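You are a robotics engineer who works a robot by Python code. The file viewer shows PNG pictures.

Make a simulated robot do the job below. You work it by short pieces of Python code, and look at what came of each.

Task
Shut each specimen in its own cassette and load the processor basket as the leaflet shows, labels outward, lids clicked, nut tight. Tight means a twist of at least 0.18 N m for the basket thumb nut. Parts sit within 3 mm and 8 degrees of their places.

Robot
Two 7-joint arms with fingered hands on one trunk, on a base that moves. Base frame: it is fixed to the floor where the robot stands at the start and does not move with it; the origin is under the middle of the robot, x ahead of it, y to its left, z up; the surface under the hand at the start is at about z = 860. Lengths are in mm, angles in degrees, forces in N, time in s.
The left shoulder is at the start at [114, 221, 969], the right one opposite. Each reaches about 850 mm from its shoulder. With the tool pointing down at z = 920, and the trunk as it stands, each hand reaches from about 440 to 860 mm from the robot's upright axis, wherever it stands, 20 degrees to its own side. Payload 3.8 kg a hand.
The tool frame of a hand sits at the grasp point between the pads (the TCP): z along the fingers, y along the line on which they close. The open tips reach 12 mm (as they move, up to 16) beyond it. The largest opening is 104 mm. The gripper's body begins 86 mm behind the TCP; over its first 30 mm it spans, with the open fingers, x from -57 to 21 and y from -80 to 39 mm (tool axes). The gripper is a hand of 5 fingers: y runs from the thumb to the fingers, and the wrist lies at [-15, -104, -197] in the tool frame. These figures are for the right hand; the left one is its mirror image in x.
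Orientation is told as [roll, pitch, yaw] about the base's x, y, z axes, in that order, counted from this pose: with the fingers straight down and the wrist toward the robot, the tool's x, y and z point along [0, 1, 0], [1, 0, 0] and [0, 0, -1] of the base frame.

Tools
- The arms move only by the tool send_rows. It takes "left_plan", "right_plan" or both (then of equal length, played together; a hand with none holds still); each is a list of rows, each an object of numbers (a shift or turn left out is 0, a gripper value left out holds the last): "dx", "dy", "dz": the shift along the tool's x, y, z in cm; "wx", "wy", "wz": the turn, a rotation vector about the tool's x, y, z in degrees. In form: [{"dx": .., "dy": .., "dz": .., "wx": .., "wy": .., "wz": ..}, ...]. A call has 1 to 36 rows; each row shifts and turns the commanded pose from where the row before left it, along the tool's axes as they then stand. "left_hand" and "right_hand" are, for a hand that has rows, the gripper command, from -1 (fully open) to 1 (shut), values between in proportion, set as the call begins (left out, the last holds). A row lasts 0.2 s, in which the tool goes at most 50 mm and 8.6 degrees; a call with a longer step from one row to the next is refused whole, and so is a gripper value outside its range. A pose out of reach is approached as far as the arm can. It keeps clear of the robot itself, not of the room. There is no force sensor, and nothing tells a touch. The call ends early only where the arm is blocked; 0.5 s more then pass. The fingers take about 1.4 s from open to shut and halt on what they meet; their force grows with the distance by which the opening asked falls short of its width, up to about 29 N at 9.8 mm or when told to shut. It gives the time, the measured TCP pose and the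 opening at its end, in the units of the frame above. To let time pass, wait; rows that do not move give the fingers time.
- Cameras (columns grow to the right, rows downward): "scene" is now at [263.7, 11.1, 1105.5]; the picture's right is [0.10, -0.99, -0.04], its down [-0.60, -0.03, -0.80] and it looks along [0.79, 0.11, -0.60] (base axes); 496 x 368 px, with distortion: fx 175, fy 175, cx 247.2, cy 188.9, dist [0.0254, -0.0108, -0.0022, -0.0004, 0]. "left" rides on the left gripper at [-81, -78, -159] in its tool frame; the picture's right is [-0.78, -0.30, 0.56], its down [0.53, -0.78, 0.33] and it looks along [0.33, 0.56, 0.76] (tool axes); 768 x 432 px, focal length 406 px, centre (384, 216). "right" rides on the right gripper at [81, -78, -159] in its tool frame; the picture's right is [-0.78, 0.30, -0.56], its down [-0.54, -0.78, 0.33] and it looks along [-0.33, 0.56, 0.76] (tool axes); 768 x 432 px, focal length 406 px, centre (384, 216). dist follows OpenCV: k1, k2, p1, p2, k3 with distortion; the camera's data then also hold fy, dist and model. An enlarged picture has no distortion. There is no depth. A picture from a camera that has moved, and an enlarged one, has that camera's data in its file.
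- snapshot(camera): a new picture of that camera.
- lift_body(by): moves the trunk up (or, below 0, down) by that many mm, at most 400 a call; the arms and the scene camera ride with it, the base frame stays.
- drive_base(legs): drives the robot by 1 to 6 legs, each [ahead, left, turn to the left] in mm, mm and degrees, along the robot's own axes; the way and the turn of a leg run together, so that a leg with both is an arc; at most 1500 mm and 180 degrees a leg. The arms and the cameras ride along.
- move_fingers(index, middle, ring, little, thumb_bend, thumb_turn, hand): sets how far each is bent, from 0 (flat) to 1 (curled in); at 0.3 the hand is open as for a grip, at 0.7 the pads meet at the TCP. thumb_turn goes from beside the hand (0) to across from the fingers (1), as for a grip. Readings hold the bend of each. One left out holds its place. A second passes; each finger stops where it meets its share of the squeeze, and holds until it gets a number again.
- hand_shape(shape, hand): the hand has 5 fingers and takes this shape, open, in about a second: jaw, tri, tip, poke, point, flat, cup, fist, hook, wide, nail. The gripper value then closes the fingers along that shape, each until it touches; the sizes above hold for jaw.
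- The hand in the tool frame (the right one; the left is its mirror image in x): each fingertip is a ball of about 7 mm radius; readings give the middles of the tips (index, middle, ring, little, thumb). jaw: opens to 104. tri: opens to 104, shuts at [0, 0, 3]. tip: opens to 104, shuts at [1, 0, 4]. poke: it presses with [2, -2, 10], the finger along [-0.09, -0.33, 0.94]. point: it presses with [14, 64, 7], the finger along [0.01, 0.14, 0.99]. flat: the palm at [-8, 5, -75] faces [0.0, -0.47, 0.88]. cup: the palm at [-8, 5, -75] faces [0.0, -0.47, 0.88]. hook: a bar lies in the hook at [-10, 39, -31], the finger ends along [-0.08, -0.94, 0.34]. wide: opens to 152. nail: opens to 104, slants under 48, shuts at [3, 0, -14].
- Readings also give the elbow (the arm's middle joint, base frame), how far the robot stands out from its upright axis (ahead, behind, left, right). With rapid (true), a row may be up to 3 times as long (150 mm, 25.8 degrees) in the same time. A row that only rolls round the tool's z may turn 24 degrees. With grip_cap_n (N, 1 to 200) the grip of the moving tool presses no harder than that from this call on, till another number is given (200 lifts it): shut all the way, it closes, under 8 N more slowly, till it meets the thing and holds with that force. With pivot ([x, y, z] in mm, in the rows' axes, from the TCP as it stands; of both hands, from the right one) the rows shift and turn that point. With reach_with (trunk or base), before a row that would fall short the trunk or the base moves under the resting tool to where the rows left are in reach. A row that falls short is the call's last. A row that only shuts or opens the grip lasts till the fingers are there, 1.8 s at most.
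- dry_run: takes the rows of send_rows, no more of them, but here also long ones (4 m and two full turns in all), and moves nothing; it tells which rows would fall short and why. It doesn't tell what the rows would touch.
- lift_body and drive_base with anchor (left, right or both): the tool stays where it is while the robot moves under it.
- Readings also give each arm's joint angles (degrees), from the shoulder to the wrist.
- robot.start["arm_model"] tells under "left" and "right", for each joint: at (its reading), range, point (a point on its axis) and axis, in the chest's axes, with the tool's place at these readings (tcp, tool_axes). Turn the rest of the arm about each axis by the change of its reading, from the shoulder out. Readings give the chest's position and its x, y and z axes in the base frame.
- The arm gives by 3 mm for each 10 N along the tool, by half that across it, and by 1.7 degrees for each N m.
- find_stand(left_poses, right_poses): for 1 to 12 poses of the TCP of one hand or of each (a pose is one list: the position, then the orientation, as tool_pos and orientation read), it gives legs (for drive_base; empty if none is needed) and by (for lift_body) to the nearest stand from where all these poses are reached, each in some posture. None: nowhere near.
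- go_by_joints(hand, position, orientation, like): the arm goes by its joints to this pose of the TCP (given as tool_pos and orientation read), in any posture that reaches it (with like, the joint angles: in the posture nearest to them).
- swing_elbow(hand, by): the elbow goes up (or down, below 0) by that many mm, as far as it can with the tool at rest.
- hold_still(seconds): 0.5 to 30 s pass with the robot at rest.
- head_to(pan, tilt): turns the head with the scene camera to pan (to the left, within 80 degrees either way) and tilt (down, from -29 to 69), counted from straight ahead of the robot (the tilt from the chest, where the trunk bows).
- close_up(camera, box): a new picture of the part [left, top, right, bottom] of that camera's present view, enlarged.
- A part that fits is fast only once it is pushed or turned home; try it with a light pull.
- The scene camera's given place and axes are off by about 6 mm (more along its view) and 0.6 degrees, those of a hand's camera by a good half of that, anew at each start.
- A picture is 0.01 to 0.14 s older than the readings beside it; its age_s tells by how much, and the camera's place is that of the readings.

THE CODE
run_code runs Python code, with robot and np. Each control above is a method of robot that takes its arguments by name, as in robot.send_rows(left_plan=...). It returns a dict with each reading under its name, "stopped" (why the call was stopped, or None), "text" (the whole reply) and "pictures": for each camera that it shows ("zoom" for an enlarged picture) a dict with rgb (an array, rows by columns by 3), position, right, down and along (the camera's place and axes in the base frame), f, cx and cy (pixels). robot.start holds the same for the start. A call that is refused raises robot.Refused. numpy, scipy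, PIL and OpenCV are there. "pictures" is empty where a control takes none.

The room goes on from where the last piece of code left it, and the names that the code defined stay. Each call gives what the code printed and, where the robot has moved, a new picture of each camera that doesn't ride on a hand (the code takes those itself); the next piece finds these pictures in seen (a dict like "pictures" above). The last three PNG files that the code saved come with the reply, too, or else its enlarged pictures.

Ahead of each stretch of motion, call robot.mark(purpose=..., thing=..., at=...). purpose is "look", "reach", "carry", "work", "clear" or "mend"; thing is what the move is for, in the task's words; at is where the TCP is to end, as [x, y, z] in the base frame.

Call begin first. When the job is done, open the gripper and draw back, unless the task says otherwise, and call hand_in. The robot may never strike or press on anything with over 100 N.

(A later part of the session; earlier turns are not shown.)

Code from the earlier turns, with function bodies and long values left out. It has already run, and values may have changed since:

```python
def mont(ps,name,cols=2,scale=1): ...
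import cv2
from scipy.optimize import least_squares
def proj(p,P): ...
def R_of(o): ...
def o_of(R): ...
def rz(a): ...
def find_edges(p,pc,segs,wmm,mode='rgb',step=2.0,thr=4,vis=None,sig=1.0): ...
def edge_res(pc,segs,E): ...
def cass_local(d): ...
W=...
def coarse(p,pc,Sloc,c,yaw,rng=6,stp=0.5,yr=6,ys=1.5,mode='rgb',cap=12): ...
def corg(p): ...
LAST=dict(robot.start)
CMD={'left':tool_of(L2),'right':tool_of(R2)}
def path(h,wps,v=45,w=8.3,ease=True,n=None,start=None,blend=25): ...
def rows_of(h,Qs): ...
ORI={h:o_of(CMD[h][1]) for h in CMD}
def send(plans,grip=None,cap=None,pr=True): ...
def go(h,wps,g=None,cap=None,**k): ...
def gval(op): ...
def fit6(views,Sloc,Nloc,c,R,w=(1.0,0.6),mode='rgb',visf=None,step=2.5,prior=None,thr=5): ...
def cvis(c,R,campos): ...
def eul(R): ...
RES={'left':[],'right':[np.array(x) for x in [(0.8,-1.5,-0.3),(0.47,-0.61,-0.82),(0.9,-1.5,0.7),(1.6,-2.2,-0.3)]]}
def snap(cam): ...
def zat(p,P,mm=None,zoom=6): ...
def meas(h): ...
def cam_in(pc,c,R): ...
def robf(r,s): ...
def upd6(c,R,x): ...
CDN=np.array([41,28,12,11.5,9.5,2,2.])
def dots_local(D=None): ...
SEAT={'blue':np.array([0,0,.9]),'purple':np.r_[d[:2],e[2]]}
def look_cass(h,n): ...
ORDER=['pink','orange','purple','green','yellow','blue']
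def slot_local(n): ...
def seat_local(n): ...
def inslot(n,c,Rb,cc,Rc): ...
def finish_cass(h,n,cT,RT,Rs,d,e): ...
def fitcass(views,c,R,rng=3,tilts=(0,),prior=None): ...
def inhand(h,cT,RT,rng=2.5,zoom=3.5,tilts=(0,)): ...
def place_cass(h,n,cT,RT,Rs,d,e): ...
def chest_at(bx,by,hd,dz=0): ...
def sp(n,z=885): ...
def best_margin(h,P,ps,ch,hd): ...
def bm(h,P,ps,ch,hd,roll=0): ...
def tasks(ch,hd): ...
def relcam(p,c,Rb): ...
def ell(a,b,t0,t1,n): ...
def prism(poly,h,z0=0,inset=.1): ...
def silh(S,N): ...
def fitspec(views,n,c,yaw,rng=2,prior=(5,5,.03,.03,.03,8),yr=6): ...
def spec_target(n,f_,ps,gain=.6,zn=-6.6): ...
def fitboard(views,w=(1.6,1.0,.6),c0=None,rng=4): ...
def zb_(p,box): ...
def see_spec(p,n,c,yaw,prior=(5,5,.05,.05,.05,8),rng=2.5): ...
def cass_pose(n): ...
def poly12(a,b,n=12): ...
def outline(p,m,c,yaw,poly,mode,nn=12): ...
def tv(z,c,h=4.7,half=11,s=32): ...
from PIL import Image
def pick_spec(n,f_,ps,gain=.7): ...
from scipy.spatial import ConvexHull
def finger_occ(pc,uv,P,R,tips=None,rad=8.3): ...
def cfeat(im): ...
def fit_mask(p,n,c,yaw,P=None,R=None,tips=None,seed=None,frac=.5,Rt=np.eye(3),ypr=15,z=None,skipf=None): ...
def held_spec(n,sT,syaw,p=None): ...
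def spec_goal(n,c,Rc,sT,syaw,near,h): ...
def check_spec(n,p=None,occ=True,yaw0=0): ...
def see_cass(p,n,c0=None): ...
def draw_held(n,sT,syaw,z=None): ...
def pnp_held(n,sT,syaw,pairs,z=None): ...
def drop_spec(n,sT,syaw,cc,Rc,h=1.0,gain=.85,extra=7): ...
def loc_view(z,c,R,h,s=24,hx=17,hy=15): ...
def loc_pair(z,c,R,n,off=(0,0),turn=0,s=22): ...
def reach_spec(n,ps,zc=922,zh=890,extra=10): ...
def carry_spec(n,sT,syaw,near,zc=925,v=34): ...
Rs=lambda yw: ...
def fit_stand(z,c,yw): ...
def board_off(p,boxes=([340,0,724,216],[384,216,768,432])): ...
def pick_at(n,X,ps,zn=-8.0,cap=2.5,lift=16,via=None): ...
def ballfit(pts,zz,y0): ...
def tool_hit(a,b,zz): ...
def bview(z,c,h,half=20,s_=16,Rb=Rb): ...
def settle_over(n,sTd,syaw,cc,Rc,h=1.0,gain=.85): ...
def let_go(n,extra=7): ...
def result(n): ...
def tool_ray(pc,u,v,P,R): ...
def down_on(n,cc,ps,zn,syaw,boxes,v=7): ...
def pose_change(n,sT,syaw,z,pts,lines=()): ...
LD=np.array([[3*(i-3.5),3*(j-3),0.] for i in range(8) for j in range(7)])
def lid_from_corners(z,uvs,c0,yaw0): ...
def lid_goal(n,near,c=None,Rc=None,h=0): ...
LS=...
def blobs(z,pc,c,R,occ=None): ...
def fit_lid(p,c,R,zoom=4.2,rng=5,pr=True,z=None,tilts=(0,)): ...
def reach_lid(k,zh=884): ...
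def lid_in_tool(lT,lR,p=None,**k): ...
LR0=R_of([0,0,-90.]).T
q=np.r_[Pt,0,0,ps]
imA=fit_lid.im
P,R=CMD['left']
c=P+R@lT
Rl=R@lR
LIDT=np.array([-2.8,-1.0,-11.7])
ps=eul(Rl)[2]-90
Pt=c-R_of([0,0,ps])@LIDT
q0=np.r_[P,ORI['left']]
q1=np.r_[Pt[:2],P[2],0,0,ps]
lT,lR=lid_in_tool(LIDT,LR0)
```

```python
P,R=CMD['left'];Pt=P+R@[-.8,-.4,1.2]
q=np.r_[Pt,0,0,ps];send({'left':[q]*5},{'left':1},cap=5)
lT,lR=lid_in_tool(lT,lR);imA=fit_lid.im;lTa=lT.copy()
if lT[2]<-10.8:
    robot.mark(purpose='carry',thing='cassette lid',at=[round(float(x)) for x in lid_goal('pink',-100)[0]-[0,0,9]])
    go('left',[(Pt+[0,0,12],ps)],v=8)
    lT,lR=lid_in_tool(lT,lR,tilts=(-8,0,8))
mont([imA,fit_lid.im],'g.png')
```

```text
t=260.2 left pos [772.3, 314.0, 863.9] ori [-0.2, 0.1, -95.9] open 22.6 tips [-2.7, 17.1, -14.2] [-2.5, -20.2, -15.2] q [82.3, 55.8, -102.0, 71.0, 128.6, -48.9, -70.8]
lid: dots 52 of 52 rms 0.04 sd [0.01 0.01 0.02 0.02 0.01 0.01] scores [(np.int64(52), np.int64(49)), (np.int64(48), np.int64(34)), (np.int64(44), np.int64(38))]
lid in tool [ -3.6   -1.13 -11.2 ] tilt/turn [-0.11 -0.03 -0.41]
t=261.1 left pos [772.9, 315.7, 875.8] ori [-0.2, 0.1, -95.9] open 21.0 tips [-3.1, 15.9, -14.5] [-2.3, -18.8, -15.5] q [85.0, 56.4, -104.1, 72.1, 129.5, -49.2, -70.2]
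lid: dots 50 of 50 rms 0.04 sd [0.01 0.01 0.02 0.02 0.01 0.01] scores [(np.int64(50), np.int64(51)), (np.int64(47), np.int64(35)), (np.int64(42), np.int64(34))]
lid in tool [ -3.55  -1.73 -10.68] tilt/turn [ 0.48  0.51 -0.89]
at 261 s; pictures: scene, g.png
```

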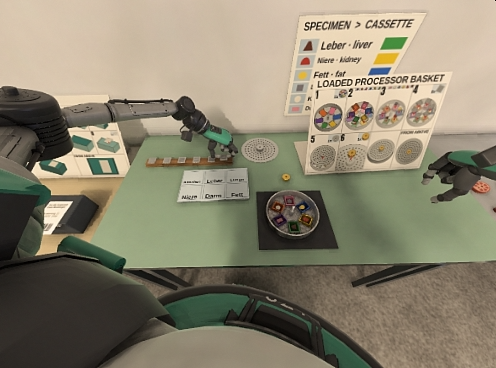

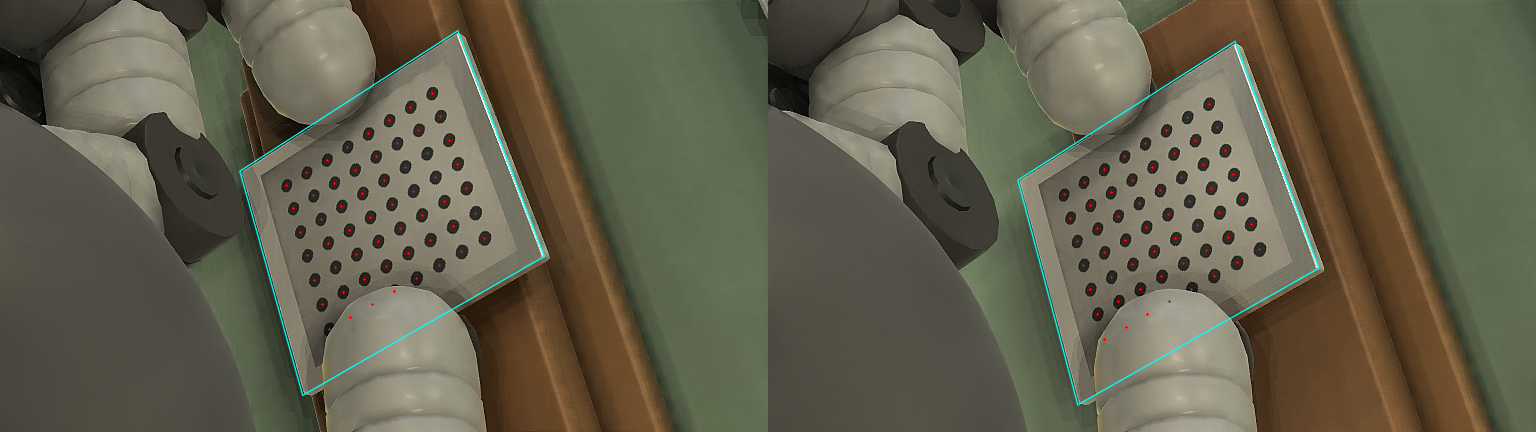

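```python
def lid_cmd(G,RG,lT,lR):
    """tool pose that puts the held lid's top at G with axes RG"""
    Rt=RG@lR.T;o=np.array(o_of(Rt));o[2]+=360*round((ORI['left'][2]-o[2])/360);return G-Rt@lT,o
def lid_axes(Rc,near):
    y=eul(Rc)[2]-90;k=round((near-y)/180);return Rc@rz(180*k)
def carry_lid(n,near,lT,lR,h=6.0,zc=900,v=34):
    c,Rc=cass_pose(n);G=c+Rc@[-4.5,0,13.5+h];Pt,o=lid_cmd(G,lid_axes(Rc,near),lT,lR);o[:2]=0;o[2]+=360*round((near-o[2])/360)
    P0=CMD['left'][0];o0=ORI['left'].copy();d=(Pt-P0)[:2];d/=np.linalg.norm(d)
    wps=[([*(P0[:2]+d*25),zc-5],o0),([*Pt[:2],zc],o),(Pt,o)]
    r=robot.dry_run(left_plan=rows_of('left',path('left',wps,blend=14,v=v)));t=r['text'].split('\n')[0];print(t);assert 'every row is in reach' in t
    robot.mark(purpose='carry',thing='lid of the '+n+' cassette',at=[round(float(x)) for x in Pt-[0,0,h-2]])
    go('left',wps,blend=14,v=v)
carry_lid('pink',-100,lT,lR)
lT,lR=lid_in_tool(lT,lR,tilts=(-8,0,8));p=lid_in_tool.p
mont([fit_lid.im,p],'g.png')
```

```text
every row is in reach
!! off by 4.437701498692592
t=263.9 left pos [537.1, 122.7, 875.0] ori [-0.1, -0.3, -98.9] open 20.8 tips [-3.1, 15.9, -14.5] [-2.3, -18.8, -15.5] q [98.0, 34.9, -122.0, 104.4, 84.9, -23.4, 1.6]
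lid: dots 51 of 51 rms 0.07 sd [0.01 0.02 0.03 0.02 0.02 0.01] scores [(np.int64(51), np.int64(41)), (np.int64(48), np.int64(37)), (np.int64(44), np.int64(32))]
lid in tool [ -3.43  -1.75 -10.6 ] tilt/turn [ 0.37  0.76 -0.98]
at 264 s; pictures: scene, g.png
```

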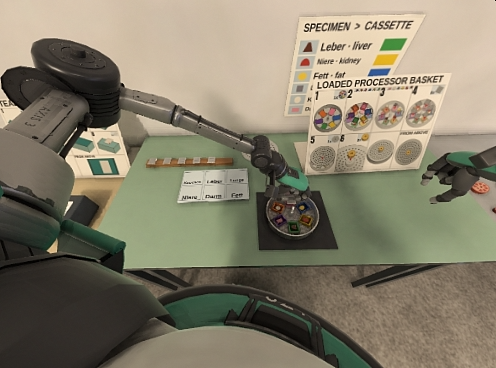

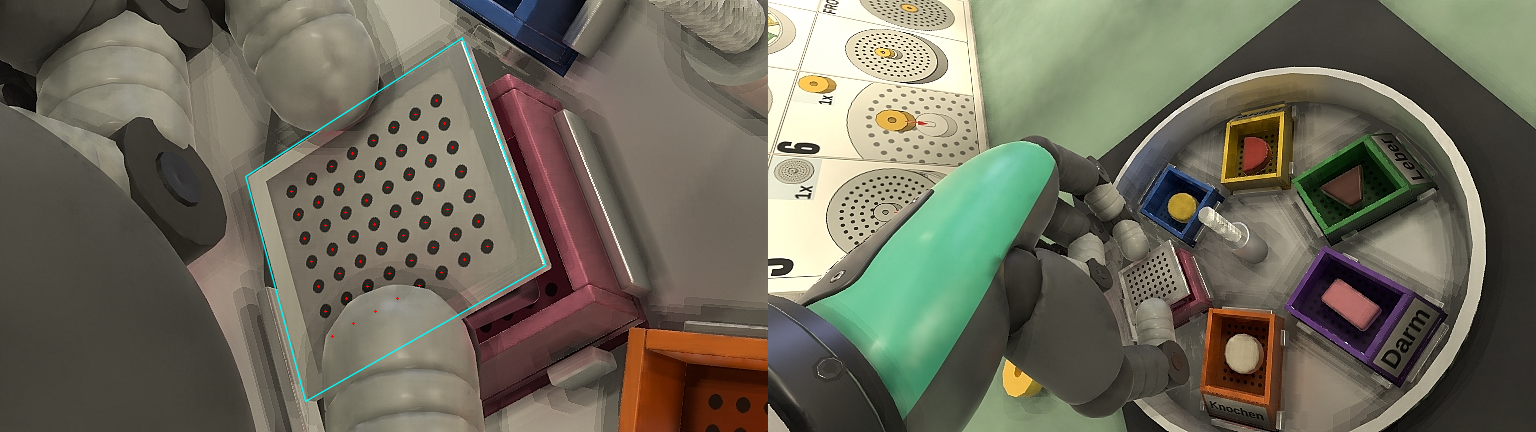

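```python
from scipy.spatial import cKDTree
def blobs2(z,pc,c,ratio=1.3):
    g=np.asarray(z['rgb']).astype(np.float32).max(-1);s=pc['f']/((c-pc['position'])@pc['along']);a=np.log(g+8)
    d=cv2.GaussianBlur(a,(0,0),1.2*s)-cv2.GaussianBlur(a,(0,0),.42*s);mx=cv2.dilate(d,np.ones((int(1.6*s)|1,)*2,np.uint8))
    yy,xx=np.nonzero((d==mx)&(d>.08));H,Wd=g.shape;out=[];gs=cv2.GaussianBlur(g,(0,0),.12*s)
    v_=c-pc['position'];cs=abs(v_[2])/np.linalg.norm(v_);ca=(v_@pc['along'])/np.linalg.norm(v_);a0=1.77*cs/ca
    for u,v in zip(xx,yy):
        m=int(1.3*s)+1
        if not(m<u<Wd-m-1 and m<v<H-m-1): continue
        w=gs[v-m:v+m+1,u-m:u+m+1];bg=np.percentile(w,62);lo=gs[v,u]
        if bg<ratio*lo+3: continue
        k,lab=cv2.connectedComponents((w<(bg+lo)/2).astype(np.uint8));M=lab==lab[m,m]
        if lab[m,m]==0 or M[0].any() or M[-1].any() or M[:,0].any() or M[:,-1].any(): continue
        ar=M.sum()/(s*s)/a0
        if not .78<ar<1.3: continue
        M2=cv2.dilate(M.astype(np.uint8),np.ones((3,3),np.uint8))>0;wt=np.clip(((bg+lo)/2-w)/(bg-lo)*2.5+.5,0,1)*M2;y_,x_=np.mgrid[-m:m+1,-m:m+1]
        out.append((u+(wt*x_).sum()/wt.sum(),v+(wt*y_).sum()/wt.sum(),ar))
    return np.array(out).reshape(-1,3)
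LIDDED={}   # name -> lid top pose in the cassette's frame
def marks(n):
    if n in LIDDED: c,R=LIDDED[n];return LD@R.T+c
    return dots_local()
def seat_pose(n,v):
    s,Rk=slot_local(n);return s+Rk@[v[0],v[1],0],Rk@rz(v[2])
def fit_all(p,c,Rb,names,pr=True,update=False):
    pc0=corg(p);obs=[]
    for n in names:
        cl,Rl=seat_local(n);X=c+Rb@(cl+Rl@marks(n).mean(0));u=proj(pc0,X)
        if not(10<u[0]<758 and 10<u[1]<422): continue
        zm=min(6,max(3,432/(42*406/((X-pc0['position'])@pc0['along']))));z=zat(p,X,zoom=zm);pc=corg(z);B=blobs2(z,pc,X)
        if len(B)>=5: obs.append((n,pc,B,pc['f']/((X-pc['position'])@pc['along'])))
    ns=[o[0] for o in obs];x=np.zeros(6+3*len(obs))
    def pts(x,j):
        c2,R2=upd6(c,Rb,x[:6]);cl,Rl=seat_pose(ns[j],SEAT[ns[j]]+x[6+3*j:9+3*j]);return (marks(ns[j])@Rl.T+cl)@R2.T+c2
    for tol in (1.2,.6,.25):
        M=[]
        for j,(n,pc,B,s) in enumerate(obs):
            d,k=cKDTree(proj(pc,pts(x,j))).query(B[:,:2]);ok=d<tol*s;M.append((k[ok],B[ok,:2]))
        def f(x,raw=False):
            r=np.concatenate([((proj(o[1],pts(x,j)[M[j][0]])-M[j][1])/o[3]).ravel() for j,o in enumerate(obs)])
            return r if raw else np.r_[robf(r,.03 if tol<1 else .3)/.02,x[:6]/[5,5,5,.5,.5,3],x[6:]/np.tile([.2,.2,.4],len(obs))]
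        so=least_squares(f,x);x=so.x
    sd=np.sqrt(np.diag(np.linalg.inv(so.jac.T@so.jac)));c2,R2=upd6(c,Rb,x[:6])
    if pr: print('basket',c2-W['basket'][:3],eul(R2),'sd',np.round(sd[:6],2),'rms',round(np.std(f(x,True)),3),{n:(len(M[j][0]),np.round(x[6+3*j:9+3*j],2).tolist()) for j,n in enumerate(ns)})
    if update:
        for j,n in enumerate(ns):
            if len(M[j][0])>=10: SEAT[n]=SEAT[n]+x[6+3*j:9+3*j]
    return c2,R2
cc,Rc=see_cass(p,'pink');cb,Rb_=see_cass.b
cb,Rb_=fit_all(p,cb,Rb_,[n for n in ORDER if n!='pink'],update=True)
cl,Rl=seat_local('pink');cc,Rc=cb+Rb_@cl,Rb_@Rl
P,R=CMD['left'];print('lid in cassette',Rc.T@(P+R@lT-cc)-[-4.5,0,13.5],eul(Rc.T@R@lR))
def rim_view(z,c,R,h=12,s=22,hx=21,hy=19):
    im=loc_view(z,c,R,h,s,hx,hy)
    for a,b in ((16,14),(14,12)):
        for sx in (-1,1):
            for sy in (-1,1): cv2.drawMarker(im,(int(round((hx+sx*a)*s)),int(round((hy-sy*b)*s))),(0,255,255),cv2.MARKER_CROSS,26,1)
    return im
z5=zat(p,cc+Rc@[-4.5,0,12],zoom=4.2)
Image.fromarray(rim_view(z5,cc,Rc)).save('h.png')
```

```text
basket seen off by [-0.84  3.42  1.92] [ -0.59   0.02 -10.55] inl 0.56 662 145 res [ 0.86 -2.93 -2.37]
basket [-0.73  3.74  2.27] [  0.18  -0.1  -10.36] sd [0.09 0.09 0.05 0.06 0.06 0.09] rms 0.052 {'orange': (21, [-0.26, 0.35, 0.17]), 'purple': (21, [0.17, -0.25, -0.15]), 'green': (17, [-0.59, -0.09, 0.25]), 'yellow': (13, [0.31, -0.06, 0.25]), 'blue': (14, [0.02, -0.11, 0.02])}
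lid in cassette [ 1.65 -3.28  3.62] [0.19 0.86 0.26]
at 264 s; pictures: h.png
```

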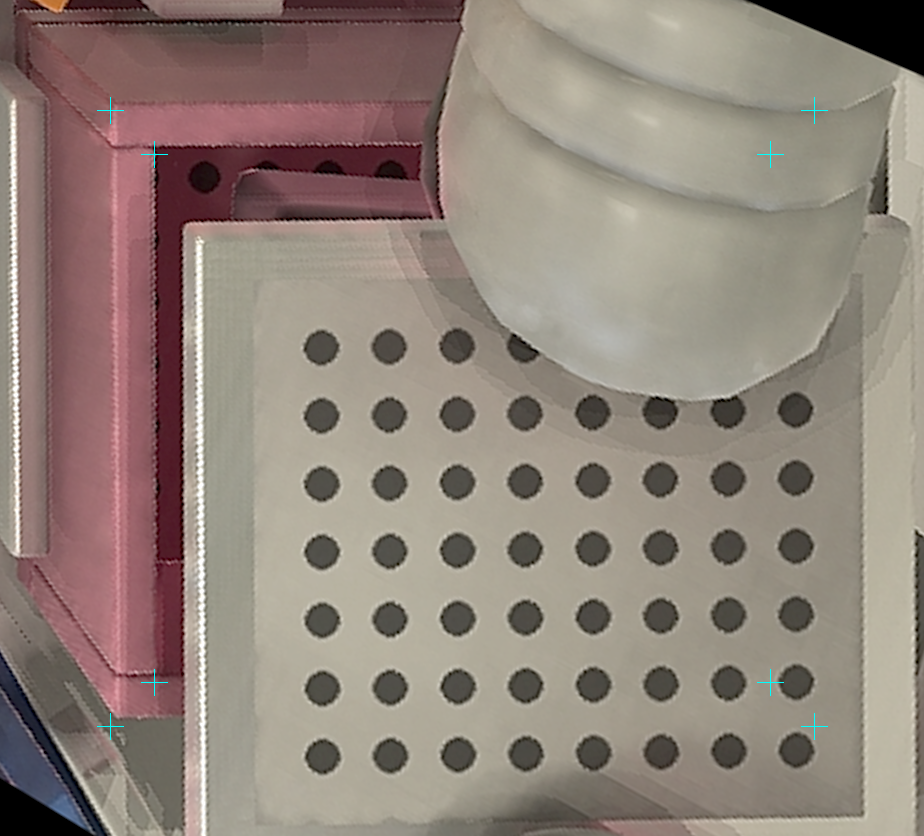

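```python
def rim_fit(z,cc,Rc,lc,lRw,pr=True):
    """in-plane error of the cassette from the inner rim edges that the lid leaves in view"""
    pc=corg(z);P,R=CMD['left'];segs=[]
    for sx in (-1,1):
        for y in np.arange(-11,10.1,2): segs.append([[-4.5+14*sx,y,11.9],[-4.5+14*sx,y+2,11.9]])
    for sy in (-1,1):
        for x in np.arange(-13,12.1,2): segs.append([[-4.5+x,12*sy,11.9],[-4.5+x+2,12*sy,11.9]])
    S=np.array(segs);Sw=S@Rc.T+cc;u=proj(pc,Sw.mean(1))
    box=np.array([[a*16.9,b*14.9,h] for a in (-1,1) for b in (-1,1) for h in (0,-1.8)]);ub=proj(pc,box@lRw.T+lc);hl=ub[ConvexHull(ub).vertices].astype(np.float32)
    vis=np.array([cv2.pointPolygonTest(hl,(float(a),float(b)),False)<0 for a,b in u])&~finger_occ(pc,u,P,R,rad=9.5)
    x=np.zeros(3)
    for w in (.8,.45):
        Sx=lambda x:((S-[-4.5,0,0])@rz(x[2]).T+[-4.5+x[0],x[1],0])@Rc.T+cc
        E=find_edges(z,pc,Sx(x),w,'rgb',step=1.0,thr=4,vis=vis)
        if len(E)<6: print('rim: too few edges');return np.zeros(3)
        so=least_squares(lambda x:np.r_[robf(edge_res(pc,Sx(x),E),.08)/.08,x/[.4,.4,.4]],x);x=so.x
    r=edge_res(pc,Sx(x),E);k=E[:,0].astype(int)
    if pr: print('rim off',np.round(x,2),'edges',(k<22).sum(),(k>=22).sum(),'inl',round(np.mean(np.abs(r)<.1),2))
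    return x
def apply_seat(n,x):
    v=SEAT[n];d=rz(v[2])@(np.array([-4.5+x[0],x[1],0])+rz(x[2])@[4.5,0,0]);SEAT[n]=v+[d[0],d[1],x[2]]
def look_lid(n,lT,lR,rim=True,first=False):
    lT,lR=lid_in_tool(lT,lR,pr=False);p=lid_in_tool.p;P,R=CMD['left']
    if first or not hasattr(look_lid,'b'): see_cass(p,n);cb,Rb=see_cass.b
    else:
        cb,Rb=look_lid.b
    names=[m for m in ORDER if m!=n]
    cb,Rb=coarse_basket(p,cb,Rb,names)
    cb,Rb=fit_all(p,cb,Rb,names);look_lid.b=(cb,Rb)
    cl,Rl=seat_local(n);cc,Rc=cb+Rb@cl,Rb@Rl;z=zat(p,cc+Rc@[-4.5,0,12],zoom=4.2)
    if rim:
        x=rim_fit(z,cc,Rc,P+R@lT,R@lR);apply_seat(n,x);cl,Rl=seat_local(n);cc,Rc=cb+Rb@cl,Rb@Rl
    e=Rc.T@(P+R@lT-cc)-[-4.5,0,13.5];a=eul(lid_axes(Rc,ORI['left'][2]).T@R@lR)
    print('LID IN CASSETTE',np.round(e,2),'angles',np.round(a,2));look_lid.im=rim_view(z,cc,Rc);look_lid.z=z
    return lT,lR,cc,Rc,e,a
def coarse_basket(p,cb,Rb,names):
    # rim edges fix the place to within the dots' pitch
    z2=zat(p,cb,mm=150);pc=corg(z2);Sc=[]
    for n in names:
        cl,Rl=seat_local(n)
        if n in LIDDED: Sc.append((LS@LIDDED[n][1].T+LIDDED[n][0])@Rl.T+cl)
        else: Sc.append((cass_local(CDN)[0]@Rl.T+cl)[cvis(cb+Rb@cl,Rb@Rl,pc['position'])])
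    Sc=np.concatenate(Sc);bb=coarse(z2,cam_in(pc,cb,Rb),Sc,[0,0,0.],0,rng=3,stp=.5,yr=0,ys=1);cb=cb+Rb@bb[1]
    c,R,i=fit6([z2],Sc,None,cb,Rb,w=(.9,.6),visf=lambda *a:np.ones(len(Sc),bool),prior=[3,3,1.5,.15,.15,.5]);return c,R
look_lid.b=(cb,Rb_)
x=rim_fit(z5,cc,Rc,P+R@lT,R@lR);apply_seat('pink',x);cl,Rl=seat_local('pink');cc,Rc=cb+Rb_@cl,Rb_@Rl
def lid_to(cc,Rc,lT,lR,h,gain=1.0,v=4,off=(0,0)):
    P,R=CMD['left'];Pt,o=lid_cmd(cc+Rc@[-4.5+off[0],off[1],13.5+h],lid_axes(Rc,ORI['left'][2]),lT,lR)
    Pt[:2]=P[:2]+(Pt[:2]-P[:2])*gain;print('move',np.round(Pt-P,2),np.round(o,2));go('left',[(Pt,o)],v=v)
lid_to(cc,Rc,lT,lR,3.9,gain=.9)
lT,lR,cc,Rc,e,a=look_lid('pink',lT,lR)
Image.fromarray(look_lid.im).save('h.png')
```

```text
rim off [0.07 0.38 0.02] edges 15 7 inl 1.0
move [-0.67  3.42  0.35] [  0.86  -0.21 -99.46]
t=264.6 left pos [536.8, 127.6, 875.7] ori [0.7, -0.2, -99.4] open 20.8 tips [-3.1, 15.9, -14.5] [-2.3, -18.8, -15.5] q [98.5, 35.7, -122.5, 105.8, 82.6, -23.3, 3.0]
lid in tool [ -3.43  -1.75 -10.59] tilt/turn [ 0.19 -0.1  -0.98]
basket [-1.2   2.38  1.4 ] [  0.08  -0.05 -10.29] sd [0.09 0.09 0.05 0.06 0.05 0.09] rms 0.05 {'orange': (21, [-0.02, 0.02, 0.01]), 'purple': (18, [-0.01, 0.03, 0.03]), 'green': (17, [-0.03, -0.04, 0.09]), 'yellow': (11, [-0.03, -0.02, -0.05]), 'blue': (13, [0.05, -0.0, -0.01])}
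rim: too few edges
LID IN CASSETTE [0.35 0.97 4.8 ] angles [ 0.11 -0.05 -0.07]
at 265 s; pictures: scene, h.png
```

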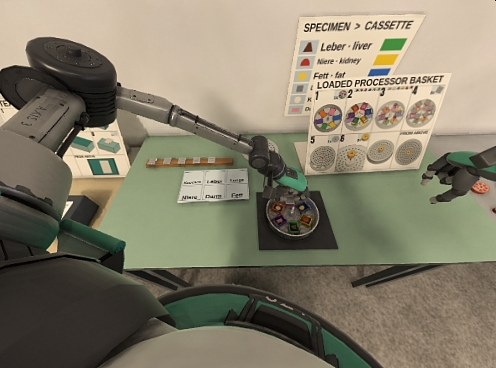

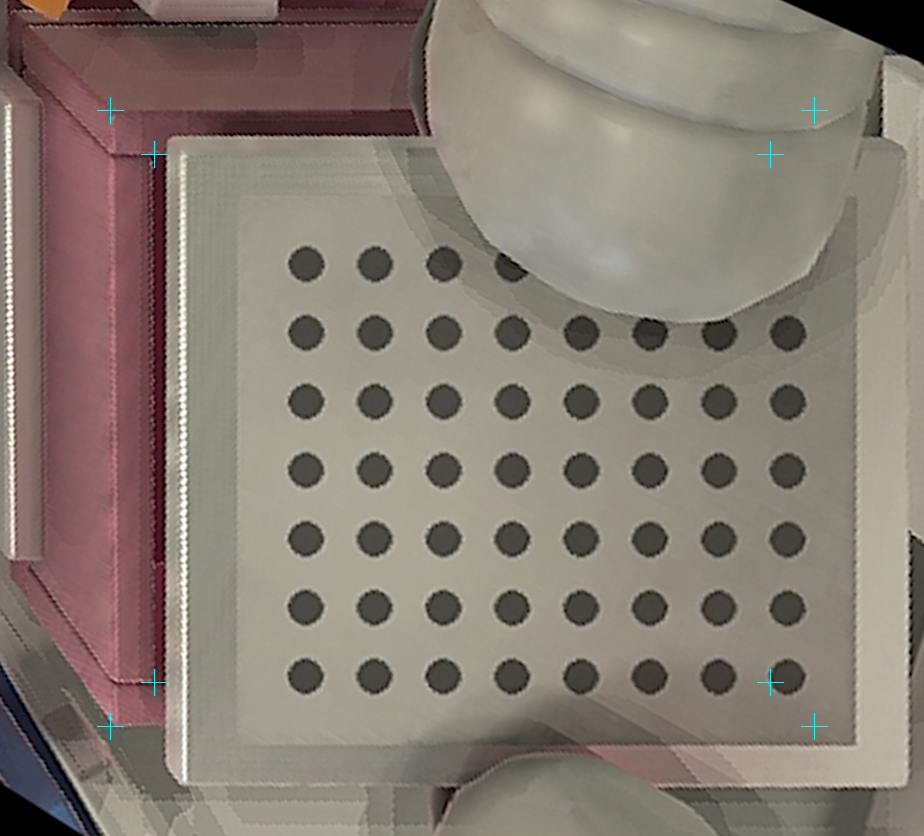

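```python
lid_to(cc,Rc,lT,lR,3.2,gain=.8)
lT,lR,cc,Rc,e,a=look_lid('pink',lT,lR,rim=False)
Image.fromarray(look_lid.im).save('h.png')
```

```text
move [-0.42 -0.73 -1.61] [  0.81  -0.32 -99.39]
t=265.1 left pos [536.6, 127.3, 874.6] ori [0.7, -0.2, -99.4] open 20.8 tips [-3.1, 15.9, -14.5] [-2.3, -18.8, -15.5] q [98.4, 35.8, -122.5, 105.8, 82.5, -23.2, 3.0]
lid in tool [ -3.43  -1.75 -10.59] tilt/turn [ 0.08 -0.05 -0.98]
basket [-1.82  1.12  0.68] [ -0.08  -0.01 -10.23] sd [0.09 0.09 0.05 0.06 0.05 0.09] rms 0.051 {'orange': (21, [-0.02, 0.01, 0.01]), 'purple': (19, [-0.0, 0.03, 0.03]), 'green': (17, [-0.02, -0.04, 0.09]), 'yellow': (11, [-0.02, -0.02, -0.05]), 'blue': (13, [0.04, -0.01, 0.01])}
LID IN CASSETTE [0.44 1.46 3.96] angles [ 0.16 -0.04 -0.06]
at 265 s; pictures: scene, h.png
```

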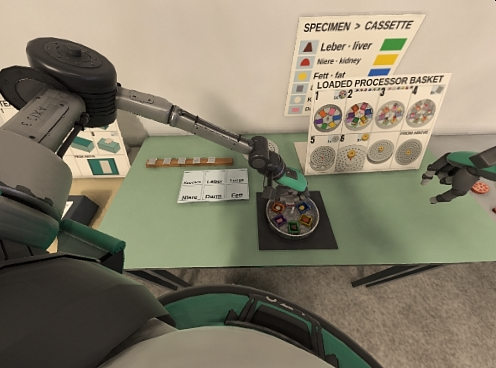

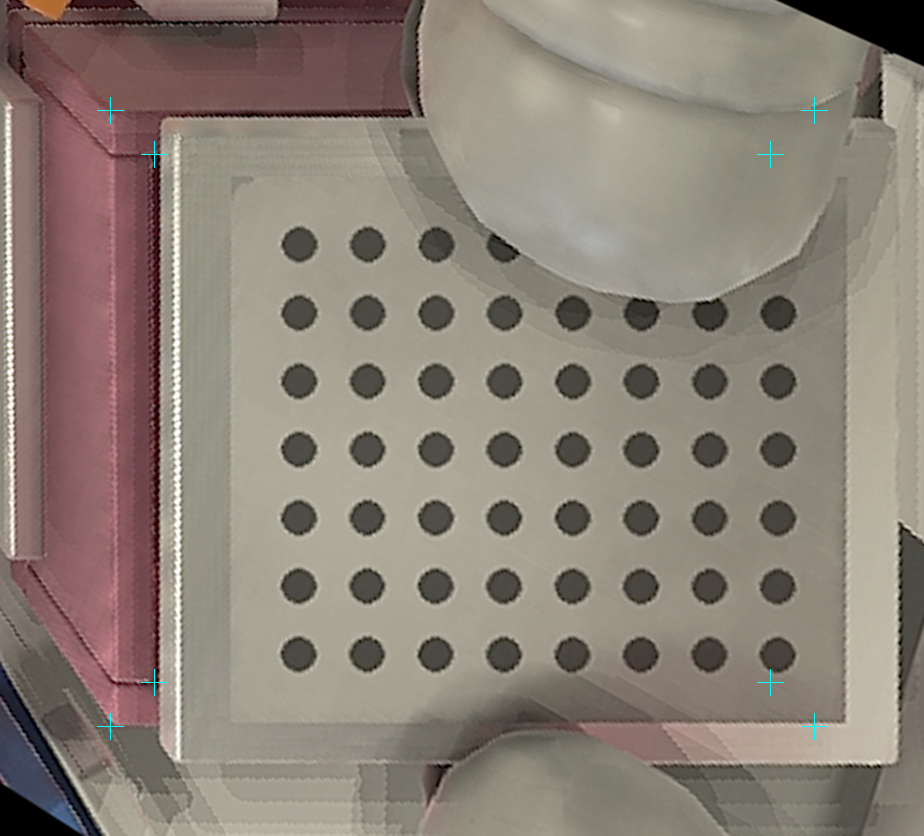

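```python
HIST=[]
def note_state(tag,e=None):
    HIST.append((tag,LAST['clock'],CMD['left'][0].copy(),ORI['left'].copy(),np.array(LAST['left_tool_pos']),np.array(LAST['left_joint angles']),look_lid.b[0].copy(),None if e is None else e.copy()))
note_state('a',e);print(np.round(RES['left'][-6:],2),LAST['left_joint angles'])
lid_to(cc,Rc,lT,lR,3.1,gain=1.0)
lT,lR,cc,Rc,e,a=look_lid('pink',lT,lR,rim=False);note_state('b',e)
```

```text
[[ 0.87 -2.68 -1.75]
 [ 0.86 -3.17 -2.98]
 [ 0.18 -1.23 -0.98]
 [ 1.23 -1.7  -2.63]
 [ 1.3   0.58 -1.13]
 [ 1.46 -1.27 -2.12]] [98.4, 35.8, -122.5, 105.8, 82.5, -23.2, 3.0]
move [-0.7  -1.38 -0.85] [  0.77  -0.48 -99.33]
t=265.6 left pos [537.8, 125.9, 874.3] ori [0.6, -0.7, -99.2] open 19.8 tips [-3.1, 15.9, -14.5] [-0.9, -20.1, -14.2] q [98.0, 35.8, -122.5, 105.6, 82.3, -22.7, 3.0]
lid in tool [ -2.95  -2.64 -10.09] tilt/turn [-3.31 -0.11 -1.81]
basket [-2.4   1.21  1.09] [  0.28  -0.04 -10.16] sd [0.09 0.09 0.05 0.05 0.05 0.09] rms 0.054 {'orange': (21, [-0.02, 0.01, 0.01]), 'purple': (20, [0.0, 0.01, 0.02]), 'green': (17, [-0.02, -0.04, 0.1]), 'yellow': (11, [-0.02, -0.01, -0.04]), 'blue': (13, [0.04, -0.02, 0.04])}
LID IN CASSETTE [1.06 0.97 2.16] angles [-3.59 -0.08 -0.9 ]
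at 266 s; pictures: scene, 1014_zoom.png, 1015_zoom.png, 1016_zoom.png
```

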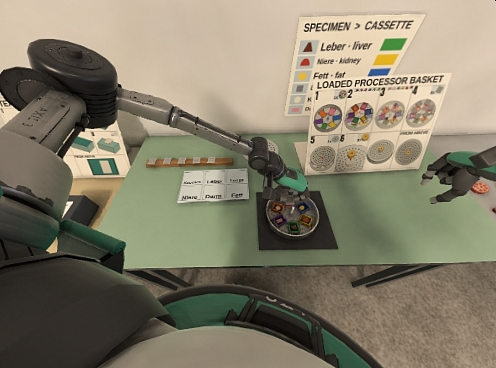

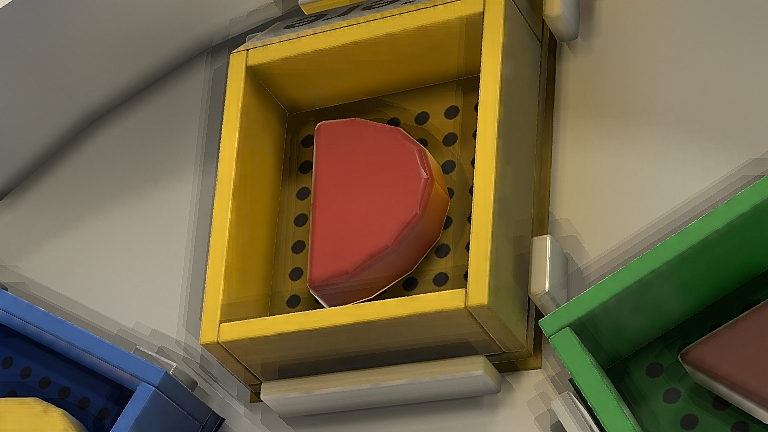

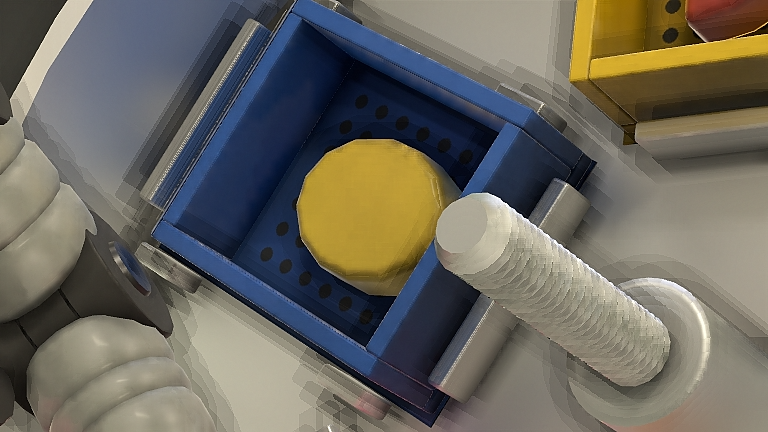

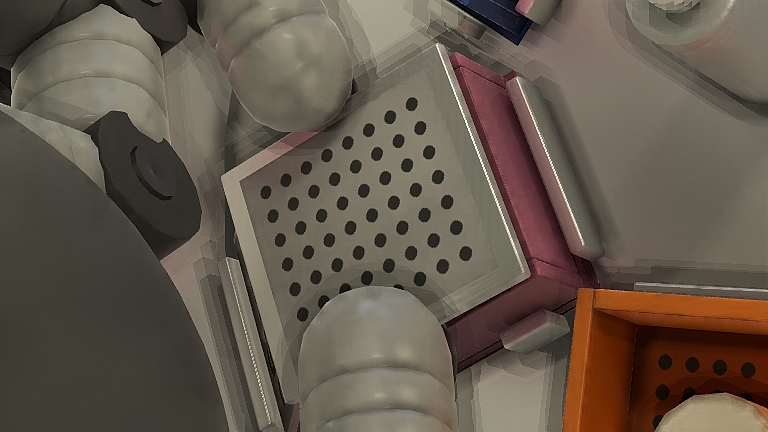

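```python
P,R=CMD['left'];z=look_lid.z;pc=corg(z)
im=cv2.resize(np.asarray(z['rgb']).astype(np.uint8),None,fx=2,fy=2,interpolation=cv2.INTER_CUBIC);im=(255*(im/255.)**.7).astype(np.uint8)
S=cass_local(CDN)[0]@Rc.T+cc
for (A,B),v in zip(S,cvis(cc,Rc,pc['position'])):
    if v:
        for t in np.linspace(0,1,12): cv2.circle(im,tuple(int(round(x)) for x in proj(pc,A+(B-A)*t)*2+.5),1,(0,255,255),-1)
Image.fromarray(im).save('h.png')
s=snap('scene');zs=zat(s,cc,zoom=6)
Image.fromarray(cv2.resize(np.asarray(zs['rgb']).astype(np.uint8)[110:260,150:350],None,fx=5,fy=5,interpolation=cv2.INTER_CUBIC)).save('g.png')
```

```text
at 266 s; pictures: h.png, g.png
```

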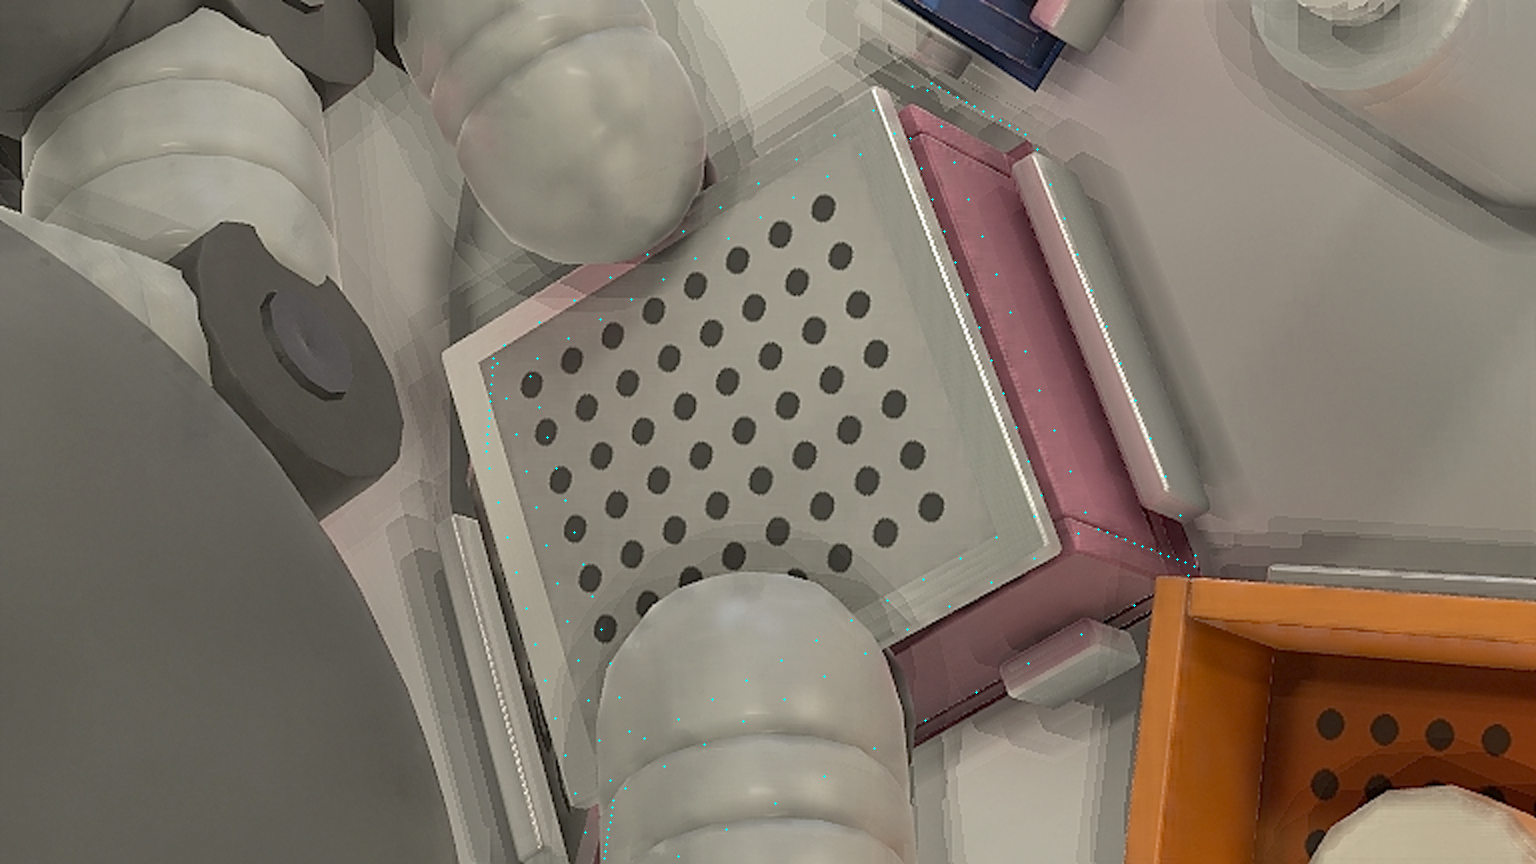

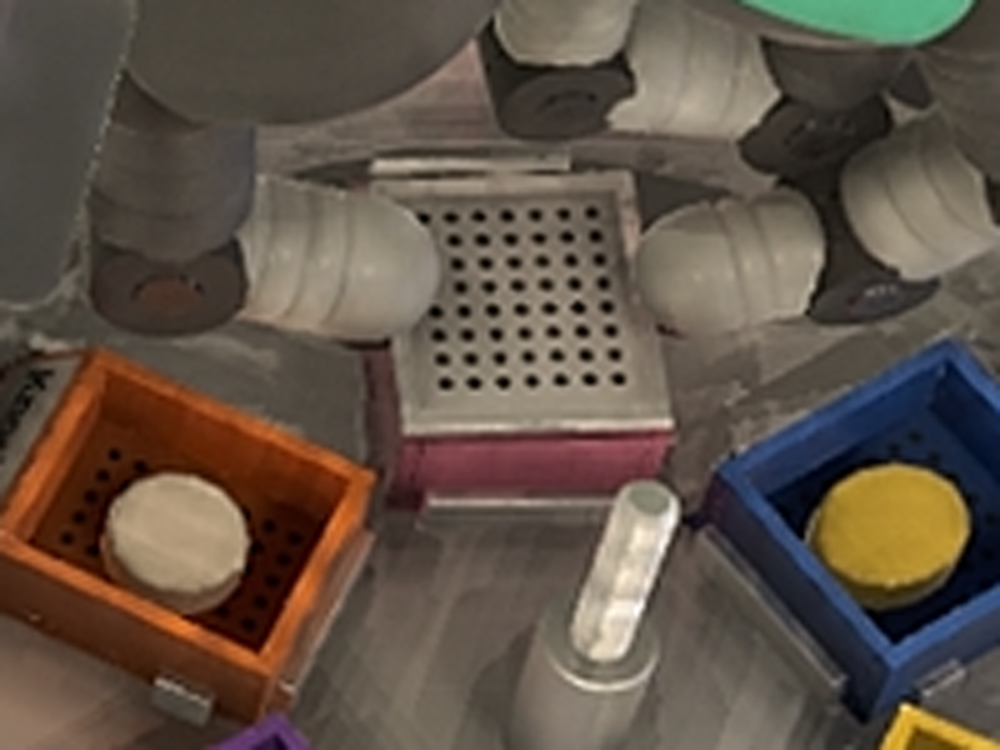

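```python
def overlay(z,items,sc=2,gam=.7):
    pc=corg(z);im=cv2.resize(np.asarray(z['rgb']).astype(np.uint8),None,fx=sc,fy=sc,interpolation=cv2.INTER_CUBIC);im=(255*(im/255.)**gam).astype(np.uint8)
    for pts,col in items:
        for q in proj(pc,np.array(pts)): cv2.drawMarker(im,tuple(int(round(x)) for x in q*sc+(sc-1)/2),col,cv2.MARKER_CROSS,12,1)
    return im
CP=np.array([[-20.5,a,h] for a in (-14,-12,12,14) for h in (12,)]+[[-20.5,a,h] for a in (-14,14) for h in (2,0)])
lc,lRw=P+R@lT,R@lR
its=[(CP@Rc.T+cc,(255,0,0))]
for h,col in ((1.5,(0,255,0)),(2.5,(0,255,255))): its.append(((CP-[-4.5,0,13.5+h])@lRw.T+lc,col))
im=overlay(z,its,sc=3);Image.fromarray(im[60:1000,1100:2000]).save('h.png')
```

```text
at 266 s; pictures: h.png
```

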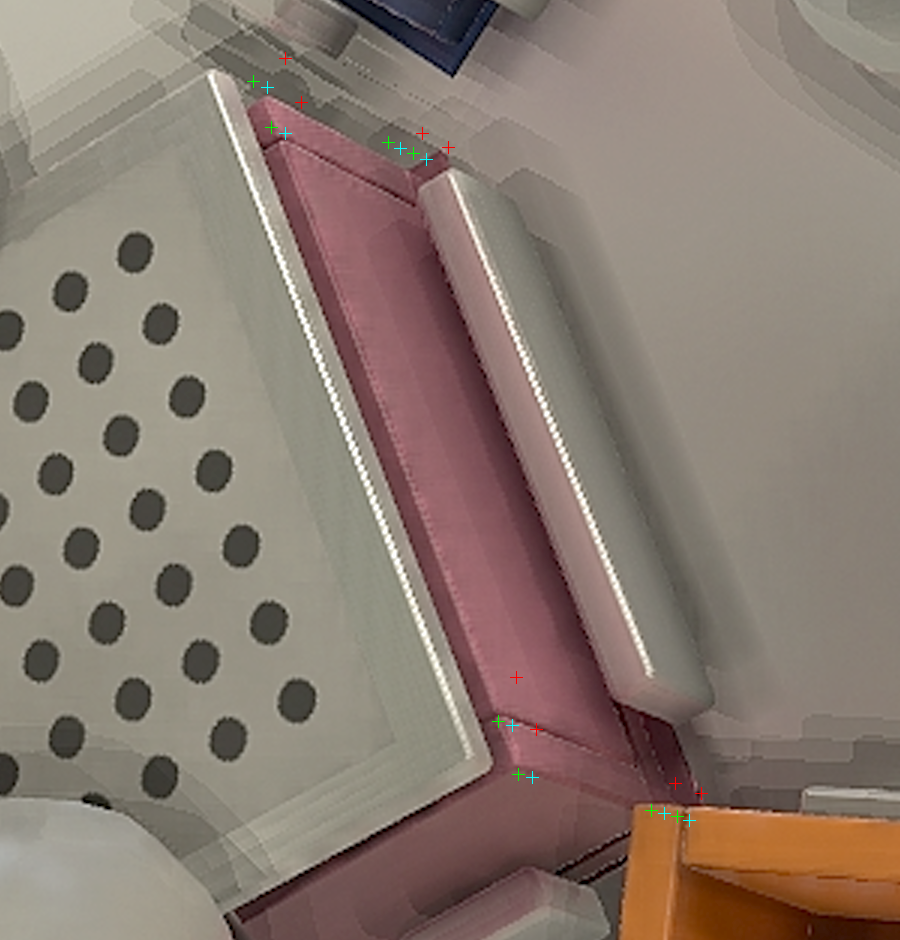

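```python
P,R=CMD['left'];robot.mark(purpose='clear',thing='lid of the pink cassette',at=[round(float(x)) for x in P+[0,0,5]])
q=np.r_[P+Rc@[-.5,-.6,0],0,0,ORI['left'][2]];q2=q.copy();q2[2]+=4.5
send({'left':[q,q,q2]},{'left':gval(31)},cap=200)
lT,lR,cc,Rc,e,a=look_lid('pink',lT+[0,0,5],LR0,rim=False)
z=look_lid.z;Image.fromarray(overlay(z,[(CP@Rc.T+cc,(255,0,0))],sc=2)).save('h.png')
```

```text
t=266.7 left pos [535.2, 127.8, 878.3] ori [0.3, -0.3, -99.2] open 30.6 tips [-1.6, 21.6, -13.9] [-1.2, -24.5, -14.2] q [98.5, 36.0, -122.1, 106.1, 83.8, -23.7, 2.2]
lid in tool [-2.03 -1.61 -4.99] tilt/turn [ 0.3   0.29 -0.03]
basket [-1.31 -0.81  1.38] [  0.22   0.23 -10.19] sd [0.09 0.09 0.05 0.06 0.06 0.09] rms 0.054 {'orange': (21, [-0.01, 0.0, 0.0]), 'purple': (21, [-0.01, 0.02, 0.03]), 'green': (17, [-0.02, -0.02, 0.07]), 'yellow': (12, [-0.02, -0.02, -0.04]), 'blue': (13, [0.02, -0.0, -0.01])}
LID IN CASSETTE [0.13 1.06 1.54] angles [0.08 0.06 0.91]
at 267 s; pictures: scene, h.png
```

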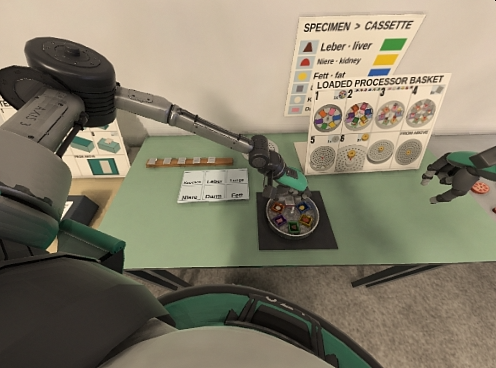

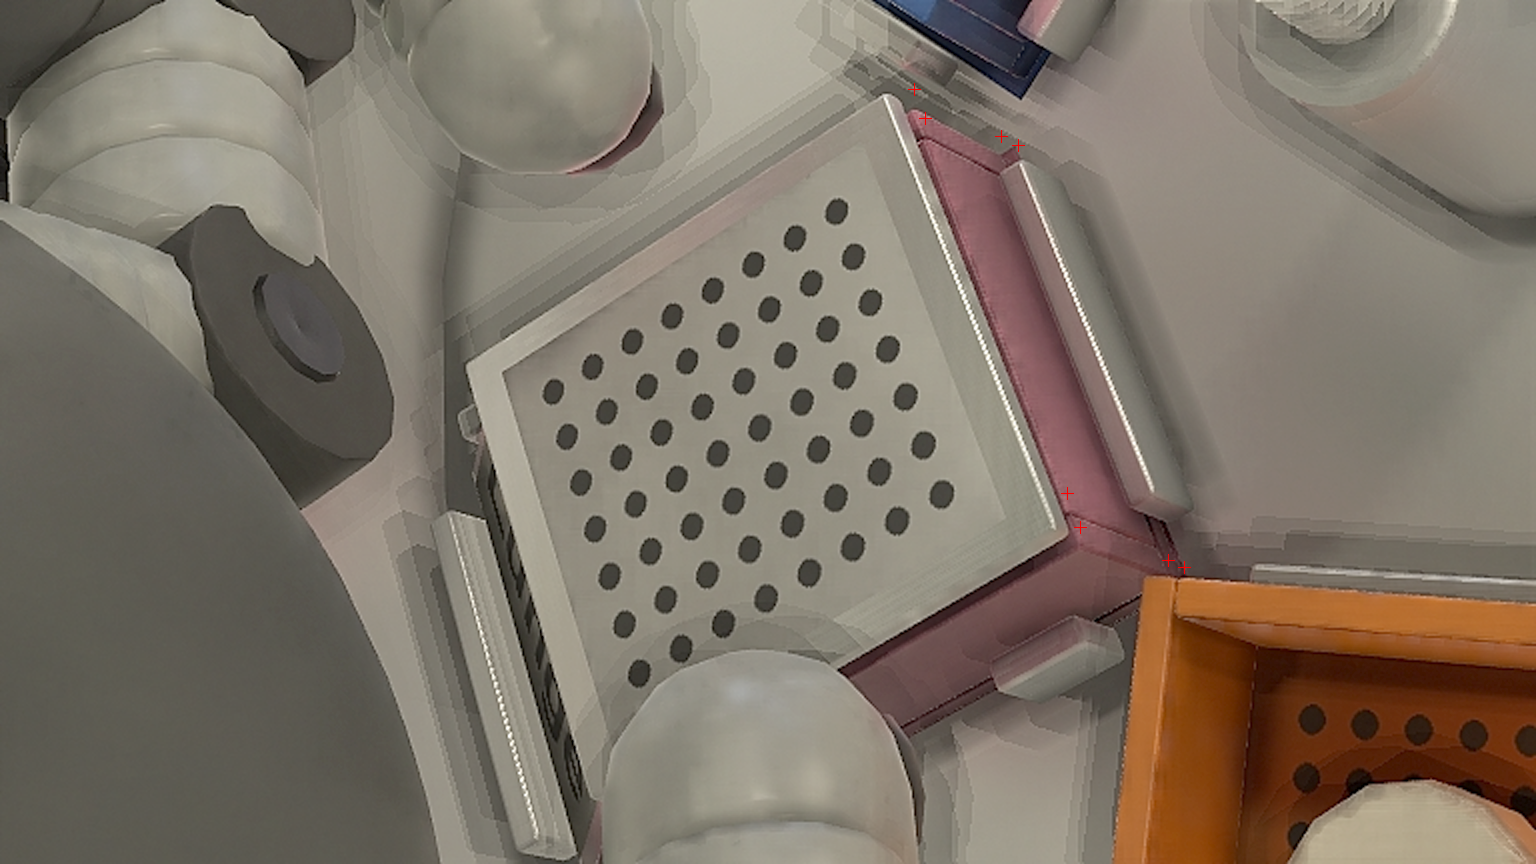

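```python
def press_lid(n,lT,lR,over=6.0):
    P,R=CMD['left'];yw=ORI['left'][2];R0_=R_of([0,0,yw]);top=P+R@lT
    Pa=top-R0_@[-3.2,-.6,-6.8]+[0,0,2.0];Pa[2]=max(Pa[2],P[2]);Pb=top-R0_@[-3.2,-.6,-6.8]-[0,0,over]
    robot.mark(purpose='work',thing='lid of the '+n+' cassette',at=[round(float(x)) for x in Pb])
    qa=np.r_[Pa,0,0,yw]
    send({'left':[qa,qa]+path('left',[(Pb,yw)],v=3.5,start=(Pa,qa[3:]))},{'left':gval(10)},cap=200)
    return Pa,Pb
Pa,Pb=press_lid('pink',lT,lR)
lT,lR,cc,Rc,e,a=look_lid('pink',np.array([-3.2,-.6,-6.8]),LR0,rim=False)
print(RES['left'][-2:])
z=look_lid.z;Image.fromarray(overlay(z,[(CP@Rc.T+cc,(255,0,0))],sc=2)).save('h.png')
```

```text
t=268.4 left pos [536.1, 126.5, 872.8] ori [0.3, -0.4, -99.3] open 10.5 tips [-2.3, 11.6, -15.0] [-1.7, -10.7, -16.1] q [97.7, 35.8, -122.2, 105.4, 83.4, -23.1, 2.0]
lid in tool [-2.45 -1.76 -8.73] tilt/turn [ 1.05  0.2  -0.45]
basket [-0.17  0.26 -1.3 ] [  0.41   0.3  -10.14] sd [0.09 0.09 0.05 0.05 0.05 0.09] rms 0.053 {'orange': (21, [-0.01, 0.02, 0.0]), 'purple': (19, [0.0, 0.02, 0.02]), 'green': (17, [-0.02, -0.04, 0.11]), 'yellow': (11, [-0.02, -0.01, -0.04]), 'blue': (13, [0.05, -0.02, 0.02])}
LID IN CASSETTE [-0.08  0.97  0.2 ] angles [ 0.64 -0.1   0.45]
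[array([-0.31,  1.85,  1.34]), array([ 0.94, -0.99,  0.24])]
at 268 s; pictures: scene, h.png
```

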